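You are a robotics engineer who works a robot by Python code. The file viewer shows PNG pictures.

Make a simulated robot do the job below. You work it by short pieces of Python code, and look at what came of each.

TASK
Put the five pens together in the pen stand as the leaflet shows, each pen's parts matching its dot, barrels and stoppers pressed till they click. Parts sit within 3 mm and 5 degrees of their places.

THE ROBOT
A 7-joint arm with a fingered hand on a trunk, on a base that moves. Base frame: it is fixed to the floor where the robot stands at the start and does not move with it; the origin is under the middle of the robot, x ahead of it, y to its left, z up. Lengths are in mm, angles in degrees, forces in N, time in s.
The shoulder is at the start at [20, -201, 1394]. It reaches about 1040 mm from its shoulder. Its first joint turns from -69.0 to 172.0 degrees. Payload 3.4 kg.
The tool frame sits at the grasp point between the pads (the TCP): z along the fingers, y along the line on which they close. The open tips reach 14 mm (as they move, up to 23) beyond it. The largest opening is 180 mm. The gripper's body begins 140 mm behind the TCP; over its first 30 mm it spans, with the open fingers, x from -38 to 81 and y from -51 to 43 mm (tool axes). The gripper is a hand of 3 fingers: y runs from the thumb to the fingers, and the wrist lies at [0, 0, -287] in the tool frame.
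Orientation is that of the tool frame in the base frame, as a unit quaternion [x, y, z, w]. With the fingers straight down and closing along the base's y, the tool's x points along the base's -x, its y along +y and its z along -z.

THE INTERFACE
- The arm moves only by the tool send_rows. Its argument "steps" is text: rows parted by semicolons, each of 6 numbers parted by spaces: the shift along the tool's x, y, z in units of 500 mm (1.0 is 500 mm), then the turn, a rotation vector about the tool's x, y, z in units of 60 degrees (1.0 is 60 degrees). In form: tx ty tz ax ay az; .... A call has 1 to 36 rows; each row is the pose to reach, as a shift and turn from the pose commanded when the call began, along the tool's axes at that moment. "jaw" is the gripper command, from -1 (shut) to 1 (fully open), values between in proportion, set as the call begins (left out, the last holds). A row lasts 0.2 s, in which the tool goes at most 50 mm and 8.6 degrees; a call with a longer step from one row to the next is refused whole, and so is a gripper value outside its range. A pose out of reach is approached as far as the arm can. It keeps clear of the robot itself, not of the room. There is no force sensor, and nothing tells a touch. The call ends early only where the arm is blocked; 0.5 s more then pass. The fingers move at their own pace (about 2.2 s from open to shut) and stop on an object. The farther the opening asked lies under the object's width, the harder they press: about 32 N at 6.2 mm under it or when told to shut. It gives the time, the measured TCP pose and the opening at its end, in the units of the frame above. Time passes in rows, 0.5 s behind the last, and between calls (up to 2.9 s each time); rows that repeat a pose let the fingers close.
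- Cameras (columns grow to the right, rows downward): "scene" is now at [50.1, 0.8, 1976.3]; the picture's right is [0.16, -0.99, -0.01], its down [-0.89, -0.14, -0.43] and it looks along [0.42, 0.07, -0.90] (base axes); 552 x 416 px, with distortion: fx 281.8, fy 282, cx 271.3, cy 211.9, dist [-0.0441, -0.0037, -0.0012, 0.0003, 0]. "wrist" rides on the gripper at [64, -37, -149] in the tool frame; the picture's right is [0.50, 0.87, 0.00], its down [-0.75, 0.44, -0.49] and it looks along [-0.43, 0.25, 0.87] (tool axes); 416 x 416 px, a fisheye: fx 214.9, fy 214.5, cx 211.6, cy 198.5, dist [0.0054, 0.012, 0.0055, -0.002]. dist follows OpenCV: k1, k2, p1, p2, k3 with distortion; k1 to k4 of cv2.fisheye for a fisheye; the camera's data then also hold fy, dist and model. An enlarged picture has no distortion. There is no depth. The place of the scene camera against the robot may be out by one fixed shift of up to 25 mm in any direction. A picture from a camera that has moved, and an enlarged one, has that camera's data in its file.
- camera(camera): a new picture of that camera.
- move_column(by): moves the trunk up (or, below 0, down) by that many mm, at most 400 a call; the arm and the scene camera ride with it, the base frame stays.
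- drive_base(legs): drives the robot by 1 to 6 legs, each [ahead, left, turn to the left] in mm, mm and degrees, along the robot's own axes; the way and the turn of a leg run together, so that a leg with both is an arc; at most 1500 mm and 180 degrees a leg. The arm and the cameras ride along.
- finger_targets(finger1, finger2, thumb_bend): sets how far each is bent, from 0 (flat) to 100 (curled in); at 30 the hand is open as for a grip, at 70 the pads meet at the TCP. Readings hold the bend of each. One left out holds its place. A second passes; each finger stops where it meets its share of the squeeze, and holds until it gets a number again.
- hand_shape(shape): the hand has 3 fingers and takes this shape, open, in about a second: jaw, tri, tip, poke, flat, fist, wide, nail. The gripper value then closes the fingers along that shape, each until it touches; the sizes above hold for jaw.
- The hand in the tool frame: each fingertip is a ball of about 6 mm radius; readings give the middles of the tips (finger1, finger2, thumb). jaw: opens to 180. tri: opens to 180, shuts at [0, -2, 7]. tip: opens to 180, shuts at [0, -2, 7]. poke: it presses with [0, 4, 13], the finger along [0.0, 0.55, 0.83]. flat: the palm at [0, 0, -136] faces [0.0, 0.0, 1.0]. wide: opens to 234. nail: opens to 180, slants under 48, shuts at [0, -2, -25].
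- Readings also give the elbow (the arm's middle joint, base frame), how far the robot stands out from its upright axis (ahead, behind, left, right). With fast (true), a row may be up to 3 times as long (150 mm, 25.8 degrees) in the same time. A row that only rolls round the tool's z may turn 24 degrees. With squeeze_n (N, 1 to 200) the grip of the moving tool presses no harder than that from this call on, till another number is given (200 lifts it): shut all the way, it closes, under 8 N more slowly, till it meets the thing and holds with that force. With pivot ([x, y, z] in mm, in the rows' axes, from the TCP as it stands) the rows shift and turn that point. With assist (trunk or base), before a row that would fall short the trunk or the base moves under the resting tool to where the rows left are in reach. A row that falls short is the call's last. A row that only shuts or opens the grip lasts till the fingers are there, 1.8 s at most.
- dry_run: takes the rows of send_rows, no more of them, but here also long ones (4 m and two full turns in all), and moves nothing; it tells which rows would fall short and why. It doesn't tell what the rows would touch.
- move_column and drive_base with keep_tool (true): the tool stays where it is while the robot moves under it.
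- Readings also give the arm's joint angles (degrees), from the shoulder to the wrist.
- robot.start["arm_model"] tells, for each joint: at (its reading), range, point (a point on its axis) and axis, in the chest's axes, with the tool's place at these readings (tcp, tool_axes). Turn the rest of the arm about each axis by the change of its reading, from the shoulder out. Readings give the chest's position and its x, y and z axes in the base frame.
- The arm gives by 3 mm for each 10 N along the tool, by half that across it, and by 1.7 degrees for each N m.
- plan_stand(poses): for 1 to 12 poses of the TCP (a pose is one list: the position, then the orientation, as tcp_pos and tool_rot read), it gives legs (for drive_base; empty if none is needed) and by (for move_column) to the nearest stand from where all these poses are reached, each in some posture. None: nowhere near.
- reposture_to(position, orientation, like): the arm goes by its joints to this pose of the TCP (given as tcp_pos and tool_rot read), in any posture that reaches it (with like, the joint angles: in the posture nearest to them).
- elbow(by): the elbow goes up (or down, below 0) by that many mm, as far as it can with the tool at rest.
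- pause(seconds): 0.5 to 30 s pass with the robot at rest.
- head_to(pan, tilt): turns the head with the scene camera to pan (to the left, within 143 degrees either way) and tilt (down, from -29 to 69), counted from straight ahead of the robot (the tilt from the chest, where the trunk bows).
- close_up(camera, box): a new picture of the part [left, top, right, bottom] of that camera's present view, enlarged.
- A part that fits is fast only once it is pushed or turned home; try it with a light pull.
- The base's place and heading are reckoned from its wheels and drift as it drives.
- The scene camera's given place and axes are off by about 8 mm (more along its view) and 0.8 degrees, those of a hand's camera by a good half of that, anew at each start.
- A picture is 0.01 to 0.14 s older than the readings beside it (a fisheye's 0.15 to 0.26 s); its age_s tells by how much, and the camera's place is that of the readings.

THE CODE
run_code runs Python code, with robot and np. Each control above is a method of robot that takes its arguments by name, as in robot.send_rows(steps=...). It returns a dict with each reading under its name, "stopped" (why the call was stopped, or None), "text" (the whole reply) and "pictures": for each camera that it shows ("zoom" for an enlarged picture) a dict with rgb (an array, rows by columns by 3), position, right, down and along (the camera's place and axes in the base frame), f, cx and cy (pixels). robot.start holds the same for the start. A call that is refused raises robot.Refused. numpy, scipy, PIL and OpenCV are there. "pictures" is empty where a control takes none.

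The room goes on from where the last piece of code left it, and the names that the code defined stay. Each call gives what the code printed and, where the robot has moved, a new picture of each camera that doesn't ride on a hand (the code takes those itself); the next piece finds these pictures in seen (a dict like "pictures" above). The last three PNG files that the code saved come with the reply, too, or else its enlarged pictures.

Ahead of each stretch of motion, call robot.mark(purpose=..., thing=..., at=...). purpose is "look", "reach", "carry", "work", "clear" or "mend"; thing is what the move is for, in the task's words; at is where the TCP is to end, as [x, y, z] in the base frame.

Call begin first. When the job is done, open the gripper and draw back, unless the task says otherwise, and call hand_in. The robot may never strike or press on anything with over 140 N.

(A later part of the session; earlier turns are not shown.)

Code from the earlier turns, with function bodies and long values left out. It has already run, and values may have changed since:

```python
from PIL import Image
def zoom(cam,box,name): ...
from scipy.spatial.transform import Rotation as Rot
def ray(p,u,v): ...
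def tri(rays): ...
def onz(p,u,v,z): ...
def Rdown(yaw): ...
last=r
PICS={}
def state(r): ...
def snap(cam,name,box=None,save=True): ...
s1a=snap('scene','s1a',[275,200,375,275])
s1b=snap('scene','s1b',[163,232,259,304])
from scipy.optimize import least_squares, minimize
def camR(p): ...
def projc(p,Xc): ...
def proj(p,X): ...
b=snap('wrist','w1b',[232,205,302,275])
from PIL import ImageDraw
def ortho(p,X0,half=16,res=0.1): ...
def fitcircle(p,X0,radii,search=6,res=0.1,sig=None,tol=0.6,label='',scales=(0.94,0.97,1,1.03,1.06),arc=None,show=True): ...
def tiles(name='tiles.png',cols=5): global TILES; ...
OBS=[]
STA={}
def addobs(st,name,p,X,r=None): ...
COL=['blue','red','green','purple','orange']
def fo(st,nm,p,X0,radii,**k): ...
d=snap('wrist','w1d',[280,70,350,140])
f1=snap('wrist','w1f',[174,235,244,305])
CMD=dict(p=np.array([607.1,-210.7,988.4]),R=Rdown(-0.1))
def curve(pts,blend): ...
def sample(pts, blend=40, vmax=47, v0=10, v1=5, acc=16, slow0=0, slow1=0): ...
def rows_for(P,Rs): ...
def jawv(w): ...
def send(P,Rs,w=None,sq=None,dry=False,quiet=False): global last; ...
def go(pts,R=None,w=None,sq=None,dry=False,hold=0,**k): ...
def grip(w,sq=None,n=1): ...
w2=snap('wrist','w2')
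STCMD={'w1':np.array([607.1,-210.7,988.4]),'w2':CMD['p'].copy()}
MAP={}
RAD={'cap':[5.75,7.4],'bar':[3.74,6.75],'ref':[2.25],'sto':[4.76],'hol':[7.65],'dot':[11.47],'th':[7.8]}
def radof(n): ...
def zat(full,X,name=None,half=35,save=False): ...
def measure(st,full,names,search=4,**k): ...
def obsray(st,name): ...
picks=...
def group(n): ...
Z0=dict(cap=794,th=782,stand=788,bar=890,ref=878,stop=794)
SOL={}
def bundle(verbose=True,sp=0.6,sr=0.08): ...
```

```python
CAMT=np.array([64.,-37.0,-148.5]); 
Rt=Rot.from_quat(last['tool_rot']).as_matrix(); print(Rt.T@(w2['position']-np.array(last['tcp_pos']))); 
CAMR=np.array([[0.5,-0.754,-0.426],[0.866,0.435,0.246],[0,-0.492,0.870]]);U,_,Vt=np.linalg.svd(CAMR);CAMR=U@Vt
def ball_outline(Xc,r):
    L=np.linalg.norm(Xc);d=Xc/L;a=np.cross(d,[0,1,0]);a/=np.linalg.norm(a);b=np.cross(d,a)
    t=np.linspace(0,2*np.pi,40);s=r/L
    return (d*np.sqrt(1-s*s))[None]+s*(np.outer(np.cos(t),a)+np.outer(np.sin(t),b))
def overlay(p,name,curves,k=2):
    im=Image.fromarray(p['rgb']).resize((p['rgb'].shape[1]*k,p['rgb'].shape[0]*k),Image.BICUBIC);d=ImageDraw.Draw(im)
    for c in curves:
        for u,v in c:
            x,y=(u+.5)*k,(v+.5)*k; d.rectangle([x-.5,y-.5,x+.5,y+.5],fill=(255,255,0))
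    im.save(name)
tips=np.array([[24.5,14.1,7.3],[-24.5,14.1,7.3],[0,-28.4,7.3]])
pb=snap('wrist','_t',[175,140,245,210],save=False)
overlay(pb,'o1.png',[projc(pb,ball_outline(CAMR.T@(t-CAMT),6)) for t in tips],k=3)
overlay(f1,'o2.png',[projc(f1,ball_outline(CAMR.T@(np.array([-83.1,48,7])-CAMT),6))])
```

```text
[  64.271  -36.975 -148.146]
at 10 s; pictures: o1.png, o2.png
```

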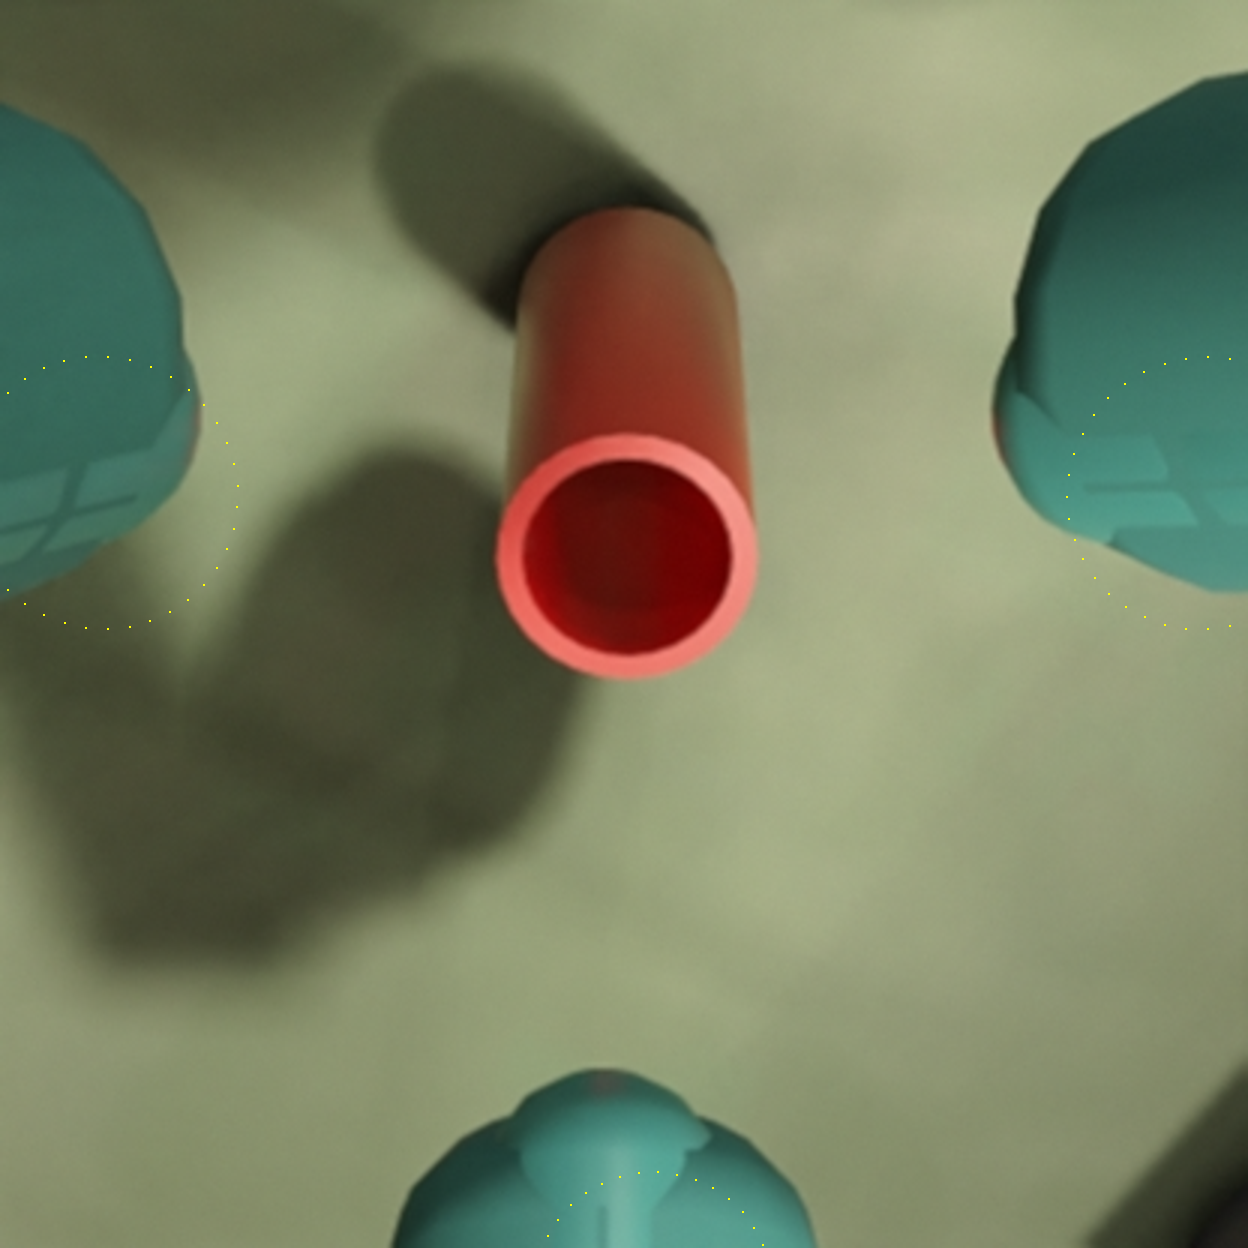

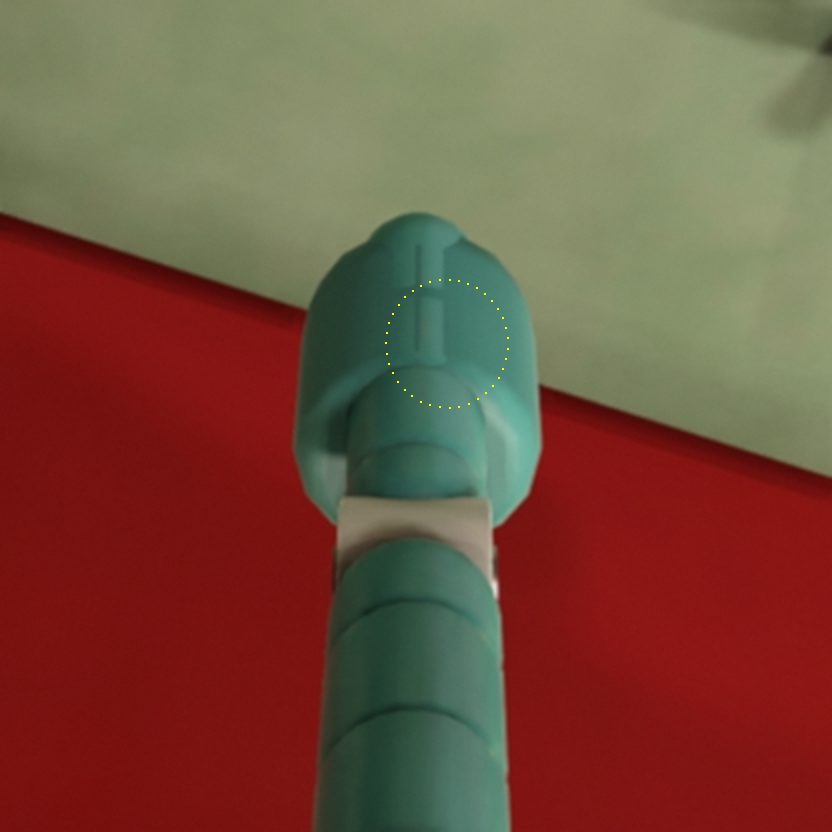

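```python
def camray(p,u,v):
    d=np.array([(u-p['cx'])/p['f'],(v-p['cy'])/p['f'],1.]); return d/np.linalg.norm(d)
data=[(pb,3,tips[2],[(188,355),(197,385),(201,420),(196,455),(180,488)]),
      (pb,3,tips[0],[(1012,340),(998,375),(993,410),(999,450),(1020,490),(1050,520)]),
      (pb,3,tips[1],[(515,1110),(545,1085),(605,1068),(665,1087),(700,1118)]),
      (f1,2,np.array([-83.1,48,7.]),[(370,238),(390,219),(417,212),(445,220),(464,236)])]
def resb(x):
    R=CAMR@Rot.from_rotvec(x[3:6],degrees=True).as_matrix(); out=[]
    for p,k,t,pts in data:
        Xc=R.T@(t-CAMT-x[:3])
        for u,v in pts: out.append((np.linalg.norm(np.cross(camray(p,u/k-.5,v/k-.5),Xc))-x[6])/0.15)
    return np.r_[out,x[:3]/5,(x[3:6]-SOL['mw'])/[0.1,0.2,0.3],(x[6]-6)/0.2]
s=least_squares(resb,np.r_[np.zeros(6),6.]); print(s.x,np.sqrt(np.diag(np.linalg.inv(s.jac.T@s.jac))),s.fun.round(1))
DT=s.x[:3].copy()
R=CAMR@Rot.from_rotvec(s.x[3:6],degrees=True).as_matrix()
overlay(pb,'o1.png',[projc(pb,ball_outline(R.T@(t-CAMT-DT),s.x[6])) for t in tips],k=3)
```

```text
[-0.183  2.232 -7.589 -0.008  0.249 -0.076  6.203] [0.357 0.538 0.565 0.095 0.182 0.113 0.065] [-0.7 -0.8 -0.1  0.7  1.   0.3  0.1  0.2  0.  -0.3 -0.2 -0.6 -0.1  0.8  0.5  0.8 -0.2  0.6  0.4 -0.7 -1.  -0.   0.4 -1.5  0.1  0.6 -0.5  1. ]
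at 10 s; pictures: o1.png
```

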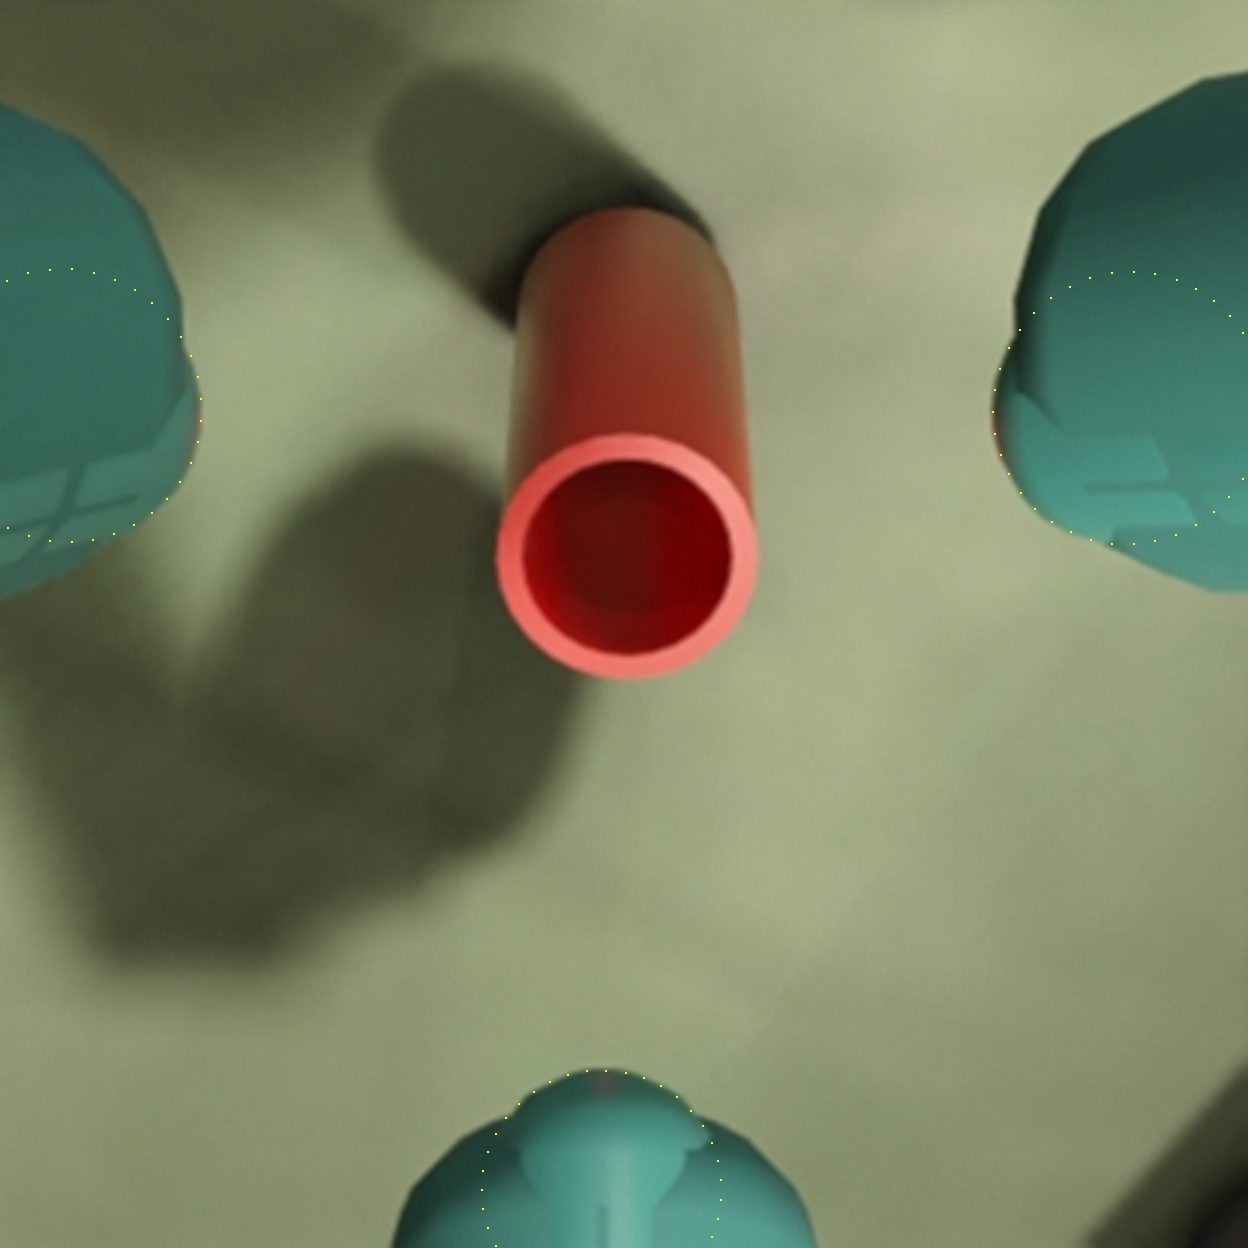

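```python
DTC=CAMR.T@DT  # in camera axes
for s_,v in STA.items():
    if v['cam']=='wrist': v['pos']=v['pos']+v['R']@DTC
sh=STA['w2']['R']@DTC
for n in MAP: MAP[n]=MAP[n]+sh
for g in Z0: Z0[g]+=sh[2]
def setpose(p,pos,R):
    p['position']=np.array(pos);p['right'],p['down'],p['along']=R.T
    return p
def fix(p,st=None):
    if 'nom' not in p:
        R=camR(p);pos=np.array(p['position'],float)
        p['nom']=(pos+R@DTC if p['cam']=='wrist' else pos,R)
    pos,R=p['nom']
    if st in SOL['P']: return setpose(p,SOL['P'][st],SOL['R'][st])
    if p['cam']=='wrist': return setpose(p,pos,R@Rot.from_rotvec(SOL['mw'],degrees=True).as_matrix())
    return setpose(p,pos+SOL['ms'][:3],R@Rot.from_rotvec(SOL['ms'][3:],degrees=True).as_matrix())
def addobs(st,name,p,X,r=None):
    if st not in STA: STA[st]=dict(cam=p['cam'],pos=p['nom'][0],R=p['nom'][1])
    d=camR(p).T@(X-p['position']); L=np.linalg.norm(d)
    OBS[:]=[o for o in OBS if not(o['st']==st and o['name']==name)]
    OBS.append(dict(st=st,name=name,d=d/L,r=None if r is None else np.array(r)/L))
def zat(full,X,name=None,half=35,save=False):
    u,v=proj(full,X)[0]; H,W=full['rgb'].shape[:2]
    hx=half if full['cam']=='wrist' else half*W/H
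    u=np.clip(u,hx,W-hx);v=np.clip(v,half,H-half)
    p=snap(full['cam'],name or '_tmp',[u-hx,v-half,u+hx,v+half],save=save)
    fix(p); return setpose(p,full['position'],camR(full))
bundle()
fix(w2,'w2');fix(pb,'w2');fix(s1b,'s1');fix(s1a,'s1');fix(d,'w1');fix(b,'w1')
# cap length
o,dd=ray(pb,628/3-.5,207/3-.5)
for z in np.arange(755,772,2): 
    X=o+dd*(z-o[2])/dd[2]; print(z,np.linalg.norm((X-MAP['cap_red'])[:2]).round(2),end='; ')
print()
# tray bottom corner in w1 vs top corner
Xc=onz(d,345/2,62/2,Z0['th']); o,dd=ray(d,272/2,90/2); t=((Xc-o)[:2]@dd[:2])/(dd[:2]@dd[:2]); print('tray corner',Xc,o+dd*t)
for c_ in COL:
    H=MAP['hole_'+c_]; v=(s1b['position']-H); az=np.degrees(np.arctan2(-v[1],-v[0]))
    f=fitcircle(s1b,H-[0,0,27],[7.3],search=2,arc=(az-45,az+45),scales=(1,),label=c_)
    # radial reach of the far arc
    reach=(f['X']-H)[:2]@(-v[:2])/np.linalg.norm(v[:2])+f['r'][0]-7.3
    print(c_,f['X']-H,f['r'],'depth',27-reach*(v[2]+27)/np.linalg.norm(v[:2]))
tiles()
```

```text
wrist rot [-0.014  0.124  0.077] [0.092 0.206 0.312] scene [  3.626  -0.962 -25.806  -0.484   0.958   0.491]
{'bar': (np.float64(899.74), np.float64(0.96)), 'cap': (np.float64(808.04), np.float64(1.44)), 'ref': (np.float64(893.21), np.float64(1.08)), 'stand': (np.float64(795.59), np.float64(30.0)), 'stop': (np.float64(807.08), np.float64(1.42)), 'th': (np.float64(795.46), np.float64(1.47))}
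s1 [ 0.003 -0.001 -0.02  -0.005  0.005 -0.007]
w1 [-0.074  0.31   0.111 -0.034  0.027 -0.043]
w2 [ 0.071 -0.309 -0.092  0.038 -0.025  0.043]
rms 0.42462220805011364 []
755 3.21; 757 3.81; 759 4.41; 761 5.0; 763 5.6; 765 6.2; 767 6.8; 769 7.4; 771 7.99; 
tray corner [ 421.076 -134.859  795.462] [ 421.198 -134.724  766.717]
blue [ -0.212  -0.53  -27.   ] [7.825] depth 27.089704938827968
red [ -0.241  -0.523 -27.   ] [7.862] depth 26.96747736778075
green [ -0.235  -0.471 -27.   ] [7.812] depth 26.904566910214054
purple [  0.418   0.684 -27.   ] [6.538] depth 27.20414123244265
orange [  0.938   0.975 -27.   ] [6.012] depth 27.322645632910547
at 10 s; pictures: tiles.png
```

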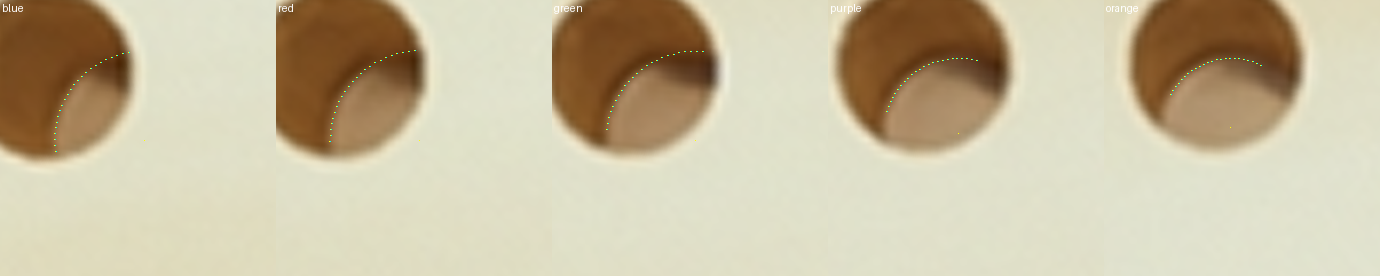

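```python
RB=CAMR@Rot.from_rotvec(s.x[3:6],degrees=True).as_matrix()
GC=RB.T@(np.array([0,0,7.3])-CAMT-DT)   # centre of the fingertip balls, camera axes
def gcen(p): return p['position']+camR(p)@GC
print(gcen(w2),CMD['p'],MAP['cap_red'])
tgt=CMD['p']+MAP['cap_red']-[0,0,6.5]-gcen(w2)
robot.mark(purpose='reach',thing='red cap',at=list(tgt))
r=go([tgt+[0,0,12],tgt],w=26,blend=10,vmax=12,v0=6,v1=4,acc=5)
NST=[2]
def station():
    NST[0]+=1; st='w%d'%NST[0]; p=snap('wrist',st,save=False); fix(p); p['st']=st; STCMD[st]=CMD['p'].copy(); p['read']=state(last); return p
w3=station()
m=measure('w3',w3,['cap_red','stop_red','stop_green','stop_blue','th3','th4'],search=2.5)
bundle(); fix(w3,'w3'); print(gcen(w3)-MAP['cap_red'])
pz=zat(w3,gcen(w3),'z1',save=True)
tiles()
```

```text
[ 523.655 -222.087  828.241] [ 524. -222.  835.] [ 524.295 -220.201  808.043]
t 11.2 rows 4 cmd [ 524.64 -220.11  808.3 ] meas-cmd [-0.34  2.31  2.1 ] rot [0.11 0.11 0.21] grip 25.1  
w3 cap_red [ 521.732 -222.178  808.043] [5.452 6.812] 0.025 237
w3 stop_red [ 448.569 -103.677  807.078] [4.421] 0.09 95
w3 stop_green [453.456 -47.337 807.078] [4.558] 0.147 39
w3 stop_blue [462.323  12.901 807.078] [4.428] 0.131 83
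w3 th3 [515.804  58.691 795.462] [7.86] 0.125 61
w3 th4 [521.209 114.376 795.462] [8.356] 0.18 51
wrist rot [ 0.044  0.103 -0.109] [0.092 0.207 0.314] scene [  0.519  -0.524 -23.535  -0.483   0.884   0.278]
{'bar': (np.float64(898.31), np.float64(0.85)), 'cap': (np.float64(805.87), np.float64(1.26)), 'ref': (np.float64(891.85), np.float64(0.97)), 'stand': (np.float64(795.59), np.float64(30.0)), 'stop': (np.float64(805.42), np.float64(1.24)), 'th': (np.float64(793.54), np.float64(1.3))}
s1 [ 0.    -0.    -0.018 -0.006  0.005 -0.006]
w1 [-0.198  0.061  0.056 -0.002  0.045 -0.014]
w2 [-0.436 -1.287 -0.767  0.11   0.038  0.071]
w3 [ 0.7    1.117  0.711 -0.107 -0.09  -0.049]
rms 2.867758910364108 [('w3', 'stop_red', np.float64(2.8)), ('w3', 'stop_blue', np.float64(22.2))]
[-0.011  0.722 -3.1  ]
at 11 s; pictures: scene, z1.png, tiles.png
```

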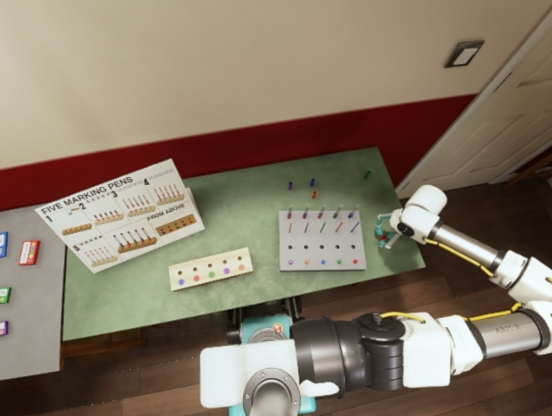

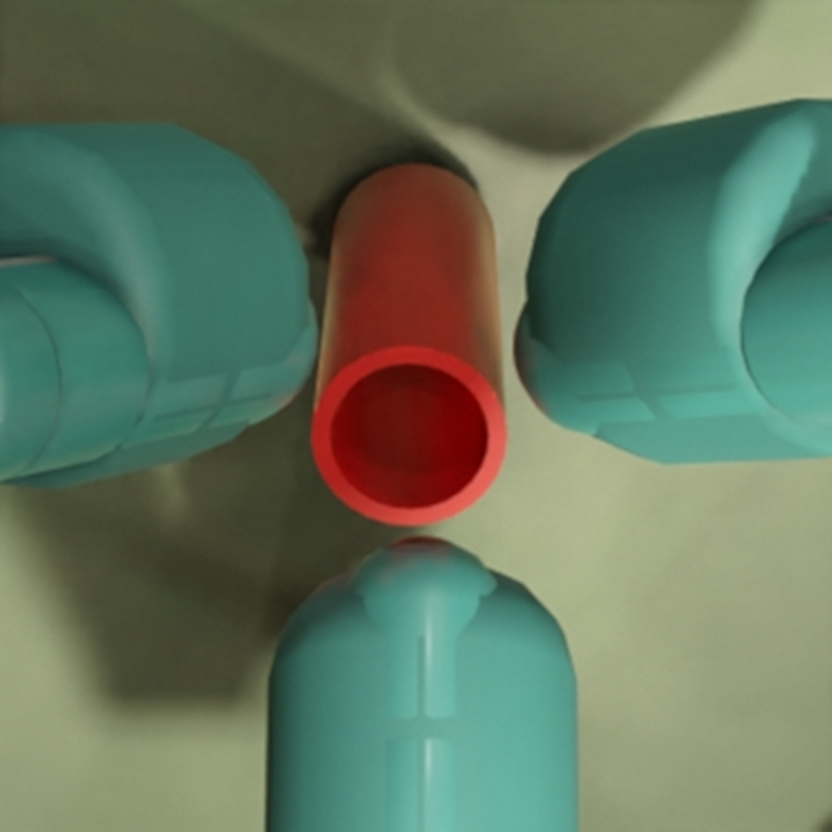

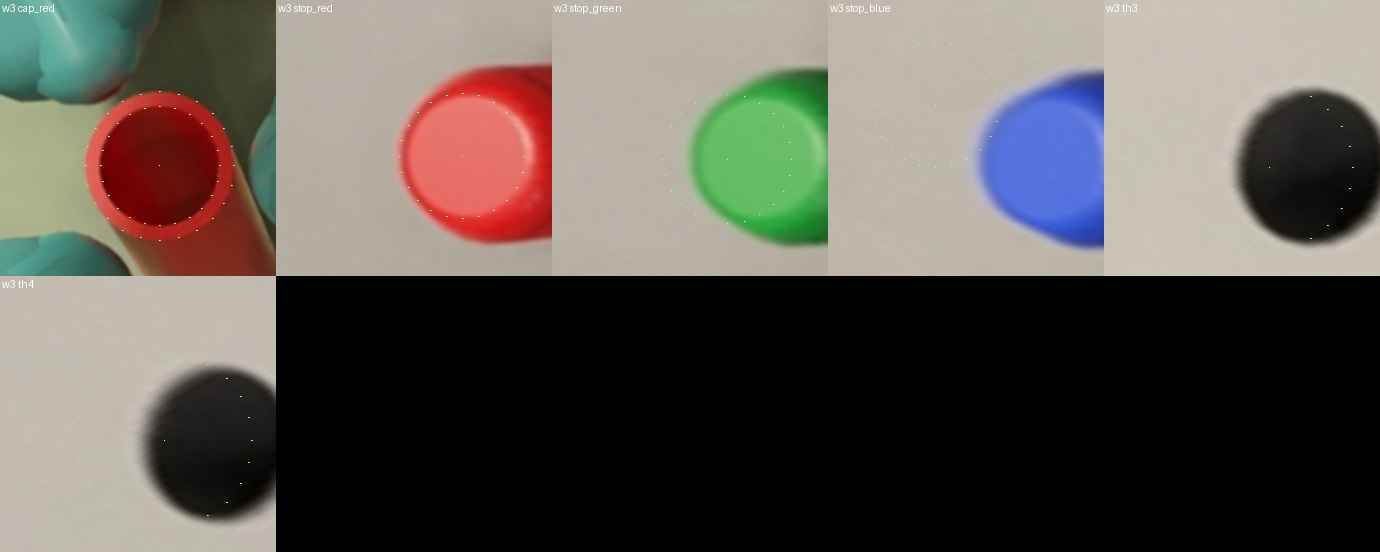

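```python
print(w3['nom'][0], last['tcp_pos'], last['t'])
OBS[:]=[o for o in OBS if o['st']!='w3']; del STA['w3']
bundle(False)
rr=robot.camera(camera='wrist'); print(rr['text'])
w3=snap('wrist','w3',save=False); fix(w3); w3['st']='w3'; print(w3['nom'][0])
m=measure('w3',w3,['cap_red','stop_red','stop_green','stop_blue','th3','th4'],search=8)
bundle(); fix(w3,'w3'); print(gcen(w3)-MAP['cap_red'])
tiles()
for o in OBS:
    if o['name']=='cap_red': print(o['st'],o['r']*np.linalg.norm(MAP['cap_red']-SOL['P'][o['st']]))
```

```text
[ 459.604 -255.367  965.689] [524.3, -217.8, 810.4] 11.2
taken
[ 459.604 -255.367  965.689]
w3 cap_red [ 521.735 -222.174  808.027] [5.452 6.811] 0.025 237
w3 stop_red [ 448.287 -104.056  807.063] [4.726] 0.097 93
w3 stop_green [453.505 -49.65  807.063] [4.923] 0.028 80
w3 stop_blue [458.42    4.66  807.063] [5.078] 0.048 79
w3 th3 [515.912  54.608 795.445] [7.074] 0.125 120
w3 th4 [520.736 108.94  795.445] [7.083] 0.092 94
wrist rot [-0.036  0.217 -0.033] [0.089 0.199 0.303] scene [  0.107   1.768 -20.276  -0.494   0.882   0.35 ]
{'bar': (np.float64(897.74), np.float64(0.93)), 'cap': (np.float64(805.17), np.float64(1.35)), 'ref': (np.float64(891.16), np.float64(1.05)), 'stand': (np.float64(795.59), np.float64(30.0)), 'stop': (np.float64(804.29), np.float64(1.34)), 'th': (np.float64(792.58), np.float64(1.4))}
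s1 [ 0.     0.002 -0.016 -0.005  0.005 -0.006]
w1 [-0.074  0.111  0.185 -0.069  0.039 -0.033]
w2 [-0.592 -0.836 -1.212 -0.003  0.005  0.057]
w3 [ 0.7    0.654  0.845  0.078 -0.043 -0.018]
rms 0.436491508191097 []
[-0.29   0.579 -2.113]
w1 [5.449 7.038]
s1 [5.74  6.649]
w2 [5.552 7.014]
w3 [5.585 6.977]
at 11 s; pictures: tiles.png
```

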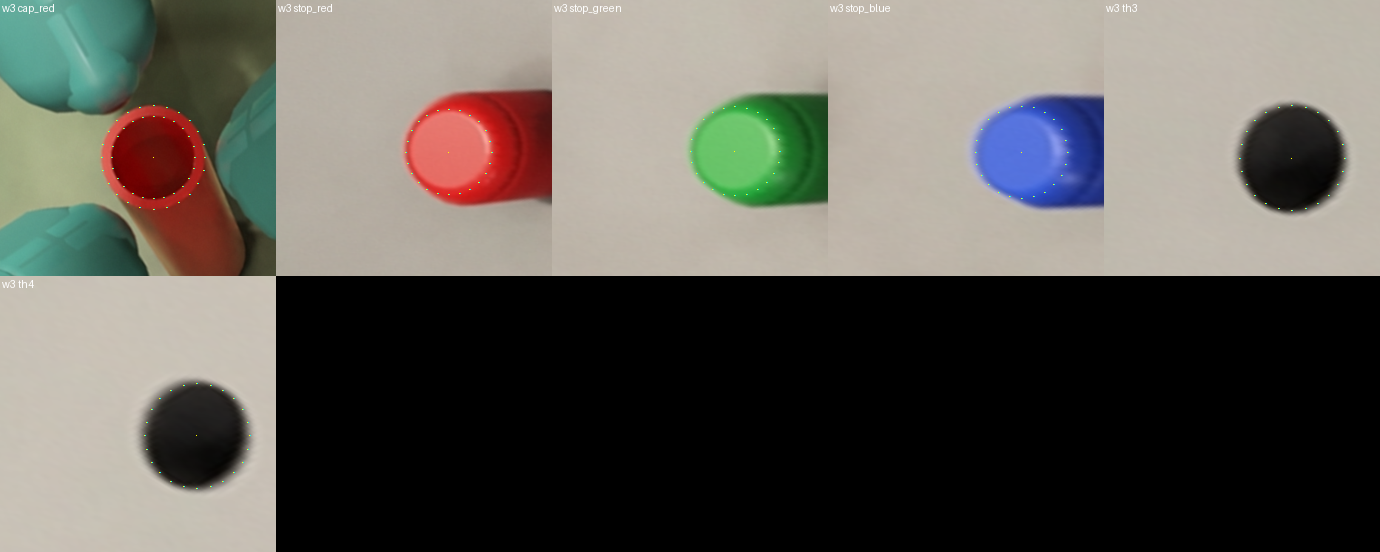

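```python
tgt=CMD['p']+MAP['cap_red']-[0,0,6.3]-gcen(w3)
robot.mark(purpose='reach',thing='red cap',at=list(tgt))
r=send([tgt],[CMD['R']])
w4=station()
m=measure('w4',w4,['cap_red','stop_red','stop_green','th3','th4'],search=6)
bundle(); fix(w4,'w4'); print(gcen(w4)-MAP['cap_red'])
tiles()
```

```text
t 11.8 rows 1 cmd [ 524.93 -220.69  804.12] meas-cmd [-1.03  0.99  1.48] rot [0.11 0.11 0.21] grip 25.1  
w4 cap_red [ 524.582 -221.268  805.17 ] [5.53 6.9 ] 0.025 238
w4 stop_red [ 450.213 -101.704  804.292] [4.424] 0.051 120
w4 stop_green [455.098 -45.86  804.292] [5.027] 0.029 81
w4 th3 [518.573  60.842 792.578] [7.21] 0.1 120
w4 th4 [523.506 116.634 792.578] [7.201] 0.119 106
wrist rot [-0.035  0.218 -0.108] [0.086 0.194 0.295] scene [ -1.245   2.515 -19.143  -0.451   0.861   0.289]
{'bar': (np.float64(896.97), np.float64(0.74)), 'cap': (np.float64(804.15), np.float64(1.1)), 'ref': (np.float64(890.37), np.float64(0.87)), 'stand': (np.float64(795.59), np.float64(30.0)), 'stop': (np.float64(803.17), np.float64(1.08)), 'th': (np.float64(791.45), np.float64(1.14))}
s1 [-0.001  0.002 -0.016 -0.005  0.005 -0.006]
w1 [ 0.219  0.036  0.079 -0.068  0.016 -0.048]
w2 [-0.346 -1.137 -1.775  0.013 -0.001  0.042]
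w3 [ 0.923  0.368  0.287  0.082 -0.058 -0.033]
w4 [-0.713  0.467  0.779 -0.02   0.042  0.044]
rms 0.46087227353094246 []
[-0.012  0.755 -6.216]
at 12 s; pictures: scene, tiles.png
```

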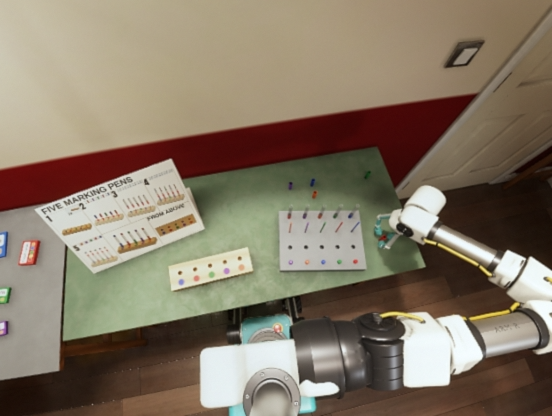

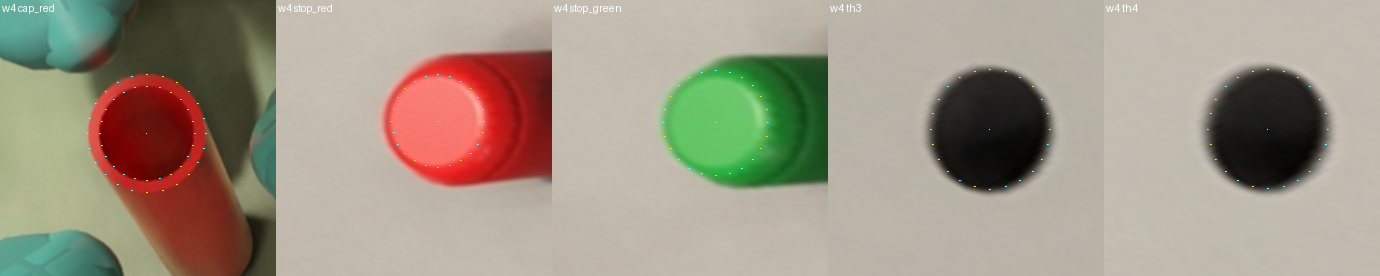

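```python
def report():
    for st in STCMD:
        if st in SOL['P']:
            g=SOL['P'][st]+SOL['R'][st]@GC
            Rt=Rot.from_matrix(SOL['R'][st]@RB.T)
            print(st,'cmd',STCMD[st].round(1),'true-cmd',(g+[0,0,7.3]-STCMD[st]).round(2),'rot',(Rt*Rdown(0).inv()).as_rotvec(degrees=True).round(2))
report()
robot.mark(purpose='reach',thing='red cap',at=list(CMD['p']))
r=grip(0,sq=12); print(r['text'])
w5=station()
m=measure('w5',w5,['stop_red','stop_green','th3','th4'],search=6)
bundle(False); fix(w5,'w5')
pz=zat(w5,gcen(w5),'z1',save=True)
f=fitcircle(pz,MAP['cap_red'],[5.55,6.95],search=3,tol=0.4); print(f,f['X']-gcen(w5),f['X']-MAP['cap_red'])
tiles(); report()
```

```text
w1 cmd [ 607.1 -210.7  988.4] true-cmd [ 0.3  -0.55 -0.86] rot [0.06 0.07 0.05]
w2 cmd [ 524. -222.  835.] true-cmd [-0.89 -0.75 -1.16] rot [-0.    0.07  0.09]
w3 cmd [ 524.6 -220.1  808.3] true-cmd [-0.62  0.15  1.52] rot [0.05 0.09 0.1 ]
w4 cmd [ 524.9 -220.7  804.1] true-cmd [-0.46  1.01  1.12] rot [0.09 0.09 0.11]
t 13.1 rows 1 cmd [ 524.93 -220.69  804.12] meas-cmd [-1.03  1.19  1.38] rot [0.11 0.11 0.21] grip 10.1  
t: 13.1
tcp_pos: [523.9, -219.5, 805.5]
tool_rot: [-0.001, 1.0, 0.001, -0.001]
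grip_width: 10.1
shape: jaw
bend: [68.0, 68.0, 69.0]
fingertips: [[10.0, 6.0, 7.8], [-10.0, 5.7, 6.7], [0.0, -7.0, 5.6]]
joint angles: [32.4, 97.5, -52.8, 133.5, 77.8, -68.4, -49.2]
elbow: [212.7, -353.0, 1235.9]
joints allow a turn about the tool's z of: [220.0, -120.0]
trunk travel left (down, up): [-310.0, 233.0]
robot x, y, heading: [171.1, 235.4, -0.1]
stands out: [418.0, 271.0, 255.0, 669.0]
chest position: [187.8, 226.2, 1202.9]
chest axes: [[0.9978, 0.0003, -0.0655], [0.0001, 1.0, 0.0059], [0.0655, -0.0059, 0.9978]]
head pan, tilt: [-5.0, 67.1]
w5 stop_red [449.616 -99.017 803.168] [4.489] 0.051 120
w5 stop_green [454.543 -42.305 803.168] [5.132] 0.027 77
w5 th3 [518.812  65.874 791.452] [7.349] 0.125 120
w5 th4 [523.716 122.344 791.452] [7.325] 0.096 100
{'X': array([ 525.938, -217.306,  804.559]), 'r': array([5.642, 6.933]), 'rms': np.float64(0.14741066334932498), 'n': 153} [1.117 2.7   7.833] [1.34  3.227 0.   ]
w1 cmd [ 607.1 -210.7  988.4] true-cmd [ 0.37 -0.58 -0.87] rot [0.05 0.06 0.05]
w2 cmd [ 524. -222.  835.] true-cmd [-0.69 -0.79 -1.  ] rot [-0.01  0.06  0.09]
w3 cmd [ 524.6 -220.1  808.3] true-cmd [-0.4   0.11  1.67] rot [0.06 0.08 0.1 ]
w4 cmd [ 524.9 -220.7  804.1] true-cmd [-0.25  0.97  1.31] rot [0.08 0.08 0.11]
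w5 cmd [ 524.9 -220.7  804.1] true-cmd [-0.11  0.69 -0.09] rot [0.05 0.07 0.08]
at 13 s; pictures: scene, z1.png, tiles.png
```

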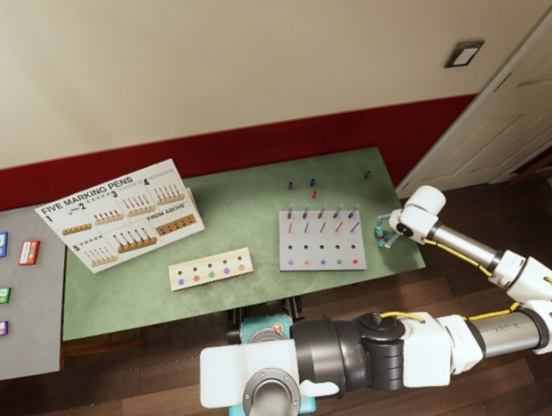

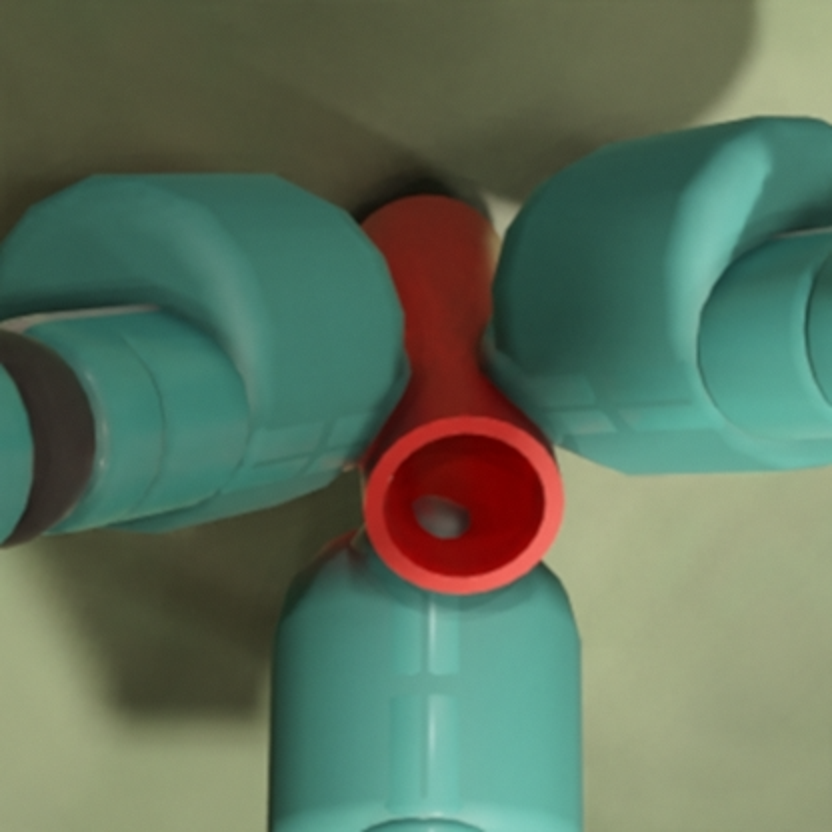

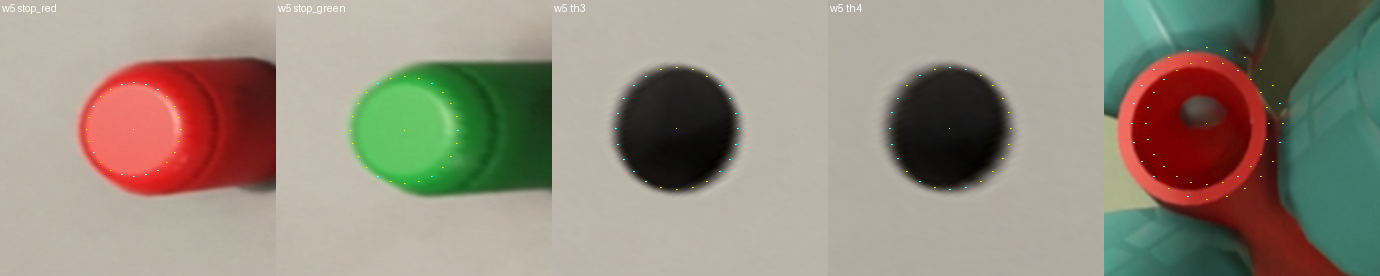

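```python
robot.mark(purpose='mend',thing='red cap',at=list(CMD['p']))
r=grip(20,sq=200,n=2); print(r['fingertips'])
w6=station()
m=measure('w6',w6,['stop_red','stop_green','th3','th4'],search=6)
bundle(False); fix(w6,'w6')
pz=zat(w6,gcen(w6),'z1',save=True)
f=fitcircle(pz,MAP['cap_red'],[5.55,6.95],search=5,tol=0.4); print(f,f['X']-gcen(w6),f['X']-MAP['cap_red'])
tiles(); report()
```

```text
t 14.4 rows 2 cmd [ 524.93 -220.69  804.12] meas-cmd [-1.03  1.19  1.38] rot [0.11 0.11 0.21] grip 21.0  
[[14.2, 8.4, 7.3], [-13.9, 8.3, 7.2], [-0.4, -15.5, 6.7]]
w6 stop_red [449.659 -99.361 803.539] [4.48] 0.048 120
w6 stop_green [454.544 -42.826 803.539] [5.101] 0.027 79
w6 th3 [518.723  64.973 791.86 ] [7.274] 0.089 120
w6 th4 [523.793 121.449 791.86 ] [7.122] 0.093 105
{'X': array([ 524.961, -219.956,  804.809]), 'r': array([5.592, 6.982]), 'rms': np.float64(0.024866027999469867), 'n': 238} [-0.014  0.004  8.053] [0.312 0.649 0.   ]
w1 cmd [ 607.1 -210.7  988.4] true-cmd [ 0.39 -0.61 -0.89] rot [0.05 0.06 0.05]
w2 cmd [ 524. -222.  835.] true-cmd [-0.59 -0.83 -0.9 ] rot [-0.01  0.06  0.09]
w3 cmd [ 524.6 -220.1  808.3] true-cmd [-0.29  0.07  1.76] rot [0.06 0.08 0.11]
w4 cmd [ 524.9 -220.7  804.1] true-cmd [-0.15  0.92  1.43] rot [0.08 0.08 0.11]
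w5 cmd [ 524.9 -220.7  804.1] true-cmd [-0.01  0.68 -0.01] rot [0.05 0.06 0.08]
w6 cmd [ 524.9 -220.7  804.1] true-cmd [ 0.05  0.73 -0.06] rot [0.04 0.06 0.12]
at 14 s; pictures: scene, z1.png, tiles.png
```

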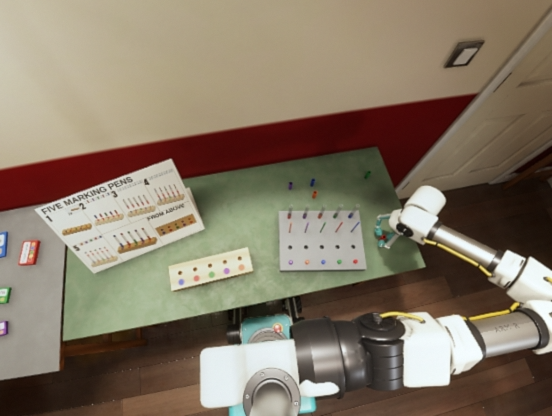

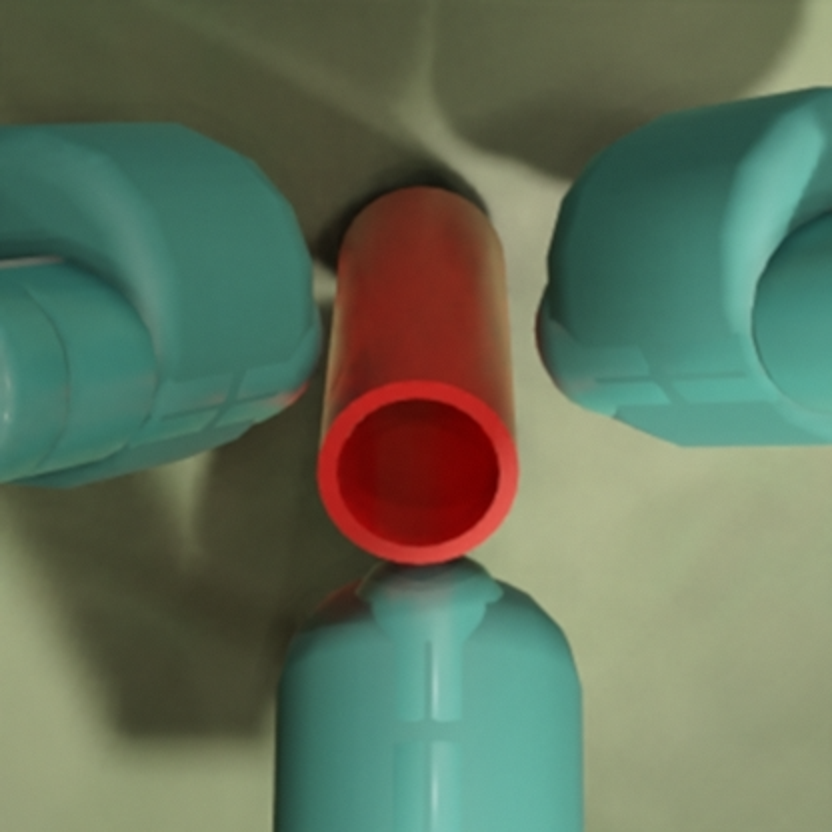

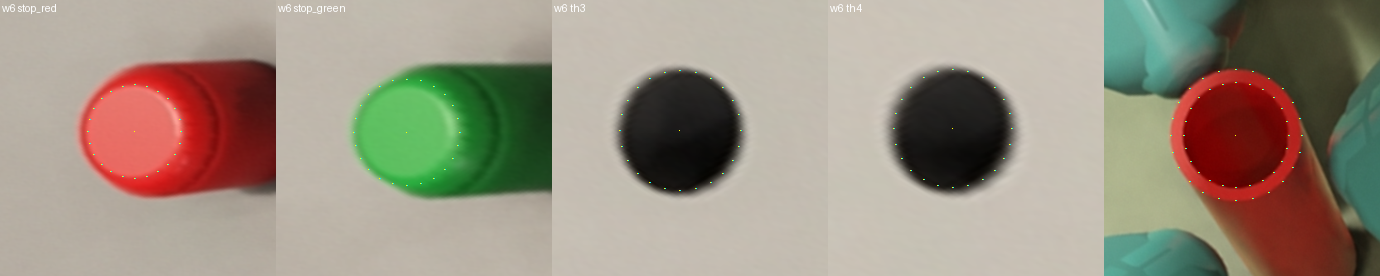

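```python
robot.mark(purpose='reach',thing='red cap',at=list(CMD['p']))
r=grip(11.5,n=2); print(r['fingertips'],r['bend'])
w7=station(); setpose(w7,w6['position'],camR(w6))
pz=zat(w7,gcen(w7),'z1',save=True)
f=fitcircle(pz,MAP['cap_red'],[5.55,6.95],search=5,tol=0.4); print(f,f['X']-gcen(w6),f['X']-MAP['cap_red'])
tiles()
```

```text
t 15.7 rows 2 cmd [ 524.93 -220.69  804.12] meas-cmd [-1.03  1.19  1.28] rot [0.11 0.11 0.21] grip 14.5  
[[8.5, 5.7, 5.7], [-8.3, 5.3, 6.4], [0.2, -11.1, 6.3]] [69.0, 69.0, 67.0]
{'X': array([ 525.276, -219.707,  804.809]), 'r': array([5.67 , 7.102]), 'rms': np.float64(0.02532260255582699), 'n': 240} [0.301 0.253 8.053] [0.627 0.898 0.   ]
at 16 s; pictures: scene, z1.png, tiles.png
```

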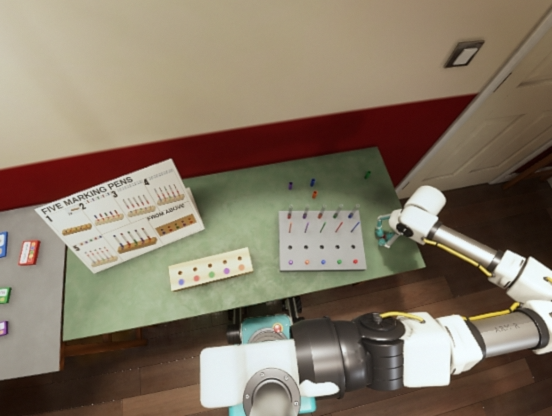

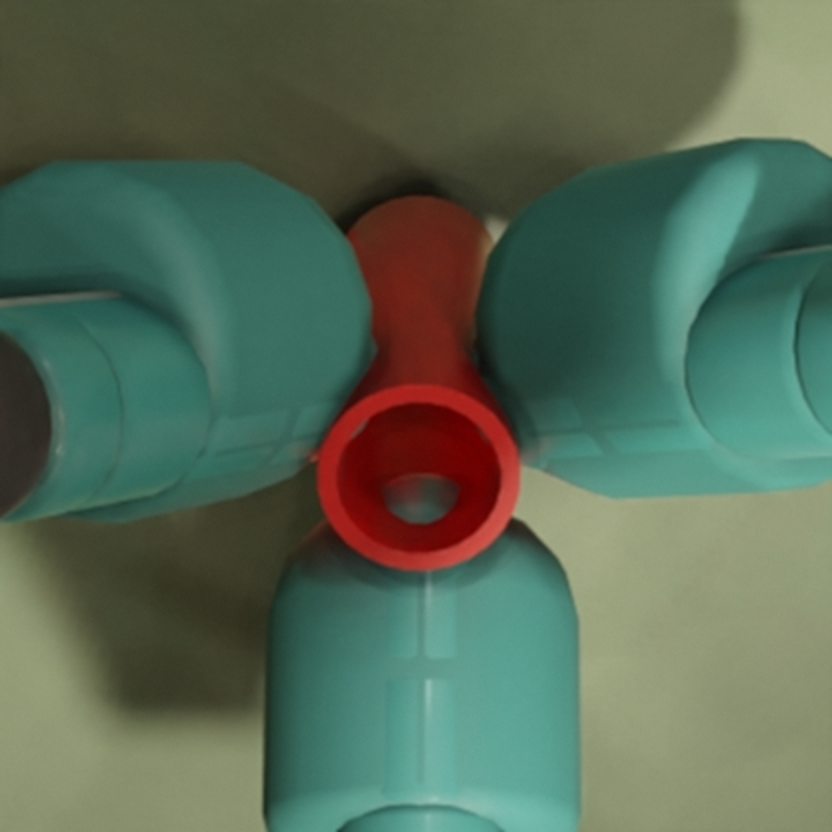

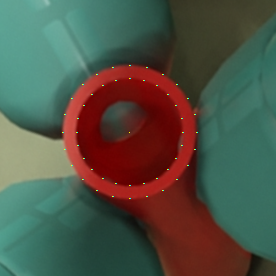

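```python
# reference: lower arc of the upright cap (w6) and held cap (w7)
p6=PICS['z1']
UNSET={'w2','w3','w4'}
import inspect
def bundle(verbose=True,sp=0.7,sr=0.07):
    sts=sorted(set(o['st'] for o in OBS),key=lambda s:(s[0],int(s[1:]))); names=sorted(set(o['name'] for o in OBS)); grs=sorted(set(group(n) for n in names))
    si={s:i for i,s in enumerate(sts)};ni={n:i for i,n in enumerate(names)};gi={g:i for i,g in enumerate(grs)}
    S=np.array([si[o['st']] for o in OBS]);N=np.array([ni[o['name']] for o in OBS]);G=np.array([gi[group(n)] for n in names])
    D=np.array([o['d'] for o in OBS]); isw=np.array([STA[s]['cam']=='wrist' for s in sts])
    P0=np.array([STA[s]['pos'] for s in sts]);R0=np.array([STA[s]['R'] for s in sts])
    sig=np.array([o.get('sig',0.07 if not o['name'].startswith(('stop','ref')) else 0.2) for o in OBS])
    SP=np.array([[sp,sp,2.5] if s in UNSET else [sp]*3 for s in sts])
    ns,nn=len(sts),len(names)
    def unpack(x):
        mw=x[:3];ms=x[3:9];e=x[9:9+6*ns].reshape(ns,6);xy=x[9+6*ns:9+6*ns+2*nn].reshape(nn,2);z=x[9+6*ns+2*nn:]
        Rw=Rot.from_rotvec(mw,degrees=True).as_matrix();Rs_=Rot.from_rotvec(ms[3:],degrees=True).as_matrix()
        Re=Rot.from_rotvec(e[:,3:],degrees=True).as_matrix()
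        R=Re@R0@np.where(isw[:,None,None],Rw,Rs_)
        P=P0+e[:,:3]+np.where(isw[:,None],0,ms[:3])
        return mw,ms,e,np.c_[xy,z[G]],R,P,z
    z00=np.array([Z0[g] for g in grs])
    def res(x):
        mw,ms,e,X,R,P,z=unpack(x)
        dw=np.einsum('nij,nj->ni',R[S],D); v=X[N]-P[S]; L=np.linalg.norm(v,axis=1)
        c=np.cross(dw,v)/np.hypot(sig,L*0.00012)[:,None]
        return np.r_[c.ravel(),mw/0.5,ms[:3]/20,ms[3:]/0.8,(e[:,:3]/SP).ravel(),(e[:,3:]/sr).ravel(),(z-z00)/30]
    x0=np.r_[SOL.get('mw',np.zeros(3)),SOL.get('ms',np.zeros(6)),np.concatenate([SOL.get('e',{}).get(s,np.zeros(6)) for s in sts]),np.array([MAP[n][:2] for n in names]).ravel(),z00]
    sol=least_squares(res,x0,x_scale='jac',max_nfev=8)
    sol=least_squares(res,sol.x,loss='soft_l1',f_scale=2,x_scale='jac',max_nfev=25)
    mw,ms,e,X,R,P,z=unpack(sol.x)
    SOL.update(mw=mw,ms=ms,e={s:e[si[s]] for s in sts},P={s:P[si[s]] for s in sts},R={s:R[si[s]] for s in sts})
    for n in names: MAP[n]=X[ni[n]]
    for g in grs: Z0[g]=z[gi[g]]
    C=np.linalg.pinv(sol.jac.T@sol.jac); sd=np.sqrt(np.diag(C))
    rr=np.linalg.norm(sol.fun[:3*len(OBS)].reshape(-1,3),axis=1)
    if verbose:
        print('wrist rot',mw,sd[:3],'scene',ms); print({g:(round(float(z[gi[g]]),2),round(float(sd[9+6*ns+2*nn+gi[g]]),2)) for g in grs})
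        print(sts[-1],e[-1])
    print('rms',round(float(np.sqrt((rr**2).mean())),2),[(o['st'],o['name'],round(float(x),1)) for o,x in zip(OBS,rr) if x>3])
bundle(); report()
fix(pb,'w2')
for L in (40,42,44):
    f=fitcircle(pb,MAP['cap_red']-[0,0,L],[6.3],search=1.5,arc=(150,270),tol=0.4,scales=(.9,.95,1,1.05,1.1),label='w2 L%d'%L); print(L,f['X']-MAP['cap_red'],f['r'],f['rms'])
tiles()
def sample(pts,blend=40,vmax=47,v0=10,v1=5,acc=16,slow0=0,slow1=0,settle=True):
    out,s=curve(pts,blend); L=s[-1]
    g=np.linspace(0,L,2000)
    v=np.minimum(vmax,np.minimum(np.sqrt(v0**2+2*acc*np.maximum(g-slow0,0)),np.sqrt(v1**2+2*acc*0.8*np.maximum(L-g-slow1,0))))
    T=np.r_[0,np.cumsum(np.diff(g)/((v[1:]+v[:-1])/2))]
    n=max(1,int(np.ceil(T[-1]-1e-6)))
    ss=np.interp(np.arange(1,n+1)/n*T[-1],T,g)
    if settle: ss=np.r_[ss[:-1],L-min(0.25,L*0.1),L]   # ease in, so that the picture behind it is at rest
    return np.stack([np.interp(ss,s,out[:,k]) for k in range(3)],1),ss/max(L,1e-9)
H=MAP['hole_red']; print(H)
path=[(CMD['p'][0],CMD['p'][1],965),(625,-20,965),(600,230,950),(H[0],H[1],900),(H[0],H[1],H[2]+36+18)]
r=go(path,blend=[70,120,120,40],dry=True)
```

```text
wrist rot [-0.019  0.215 -0.158] [0.067 0.186 0.3  ] scene [ -0.222   0.757 -22.273  -0.452   0.887   0.252]
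{'bar': (897.89, 0.83), 'cap': (805.58, 1.21), 'ref': (891.31, 0.93), 'stand': (795.59, 30.0), 'stop': (804.52, 1.21), 'th': (792.87, 1.26)}
w6 [-0.328  0.214 -0.041 -0.027  0.017  0.029]
rms 0.56 []
w1 cmd [ 607.1 -210.7  988.4] true-cmd [ 0.27 -0.62 -0.98] rot [0.05 0.07 0.09]
w2 cmd [ 524. -222.  835.] true-cmd [-0.51 -0.85 -0.69] rot [0.01 0.06 0.13]
w3 cmd [ 524.6 -220.1  808.3] true-cmd [-0.3   0.    2.31] rot [0.03 0.09 0.13]
w4 cmd [ 524.9 -220.7  804.1] true-cmd [-0.18  0.81  2.08] rot [0.04 0.07 0.14]
w5 cmd [ 524.9 -220.7  804.1] true-cmd [-0.05  0.83  0.16] rot [0.06 0.05 0.09]
w6 cmd [ 524.9 -220.7  804.1] true-cmd [0.03 0.9  0.13] rot [0.05 0.05 0.14]
40 [ -0.193  -0.202 -40.   ] [6.91] 0.024741653943788577
42 [  0.416   0.138 -42.   ] [7.005] 0.024868209910843576
44 [  0.97    0.453 -44.   ] [7.046] 0.024657867315192306
[476.082 452.596 795.589]
every row is in reach
fingertips at the last pose, as now bent (base frame): [[465.0, 460.0, 845.0], [482.0, 459.0, 845.0], [474.0, 443.0, 845.0]]
at 16 s; pictures: scene, tiles.png
```

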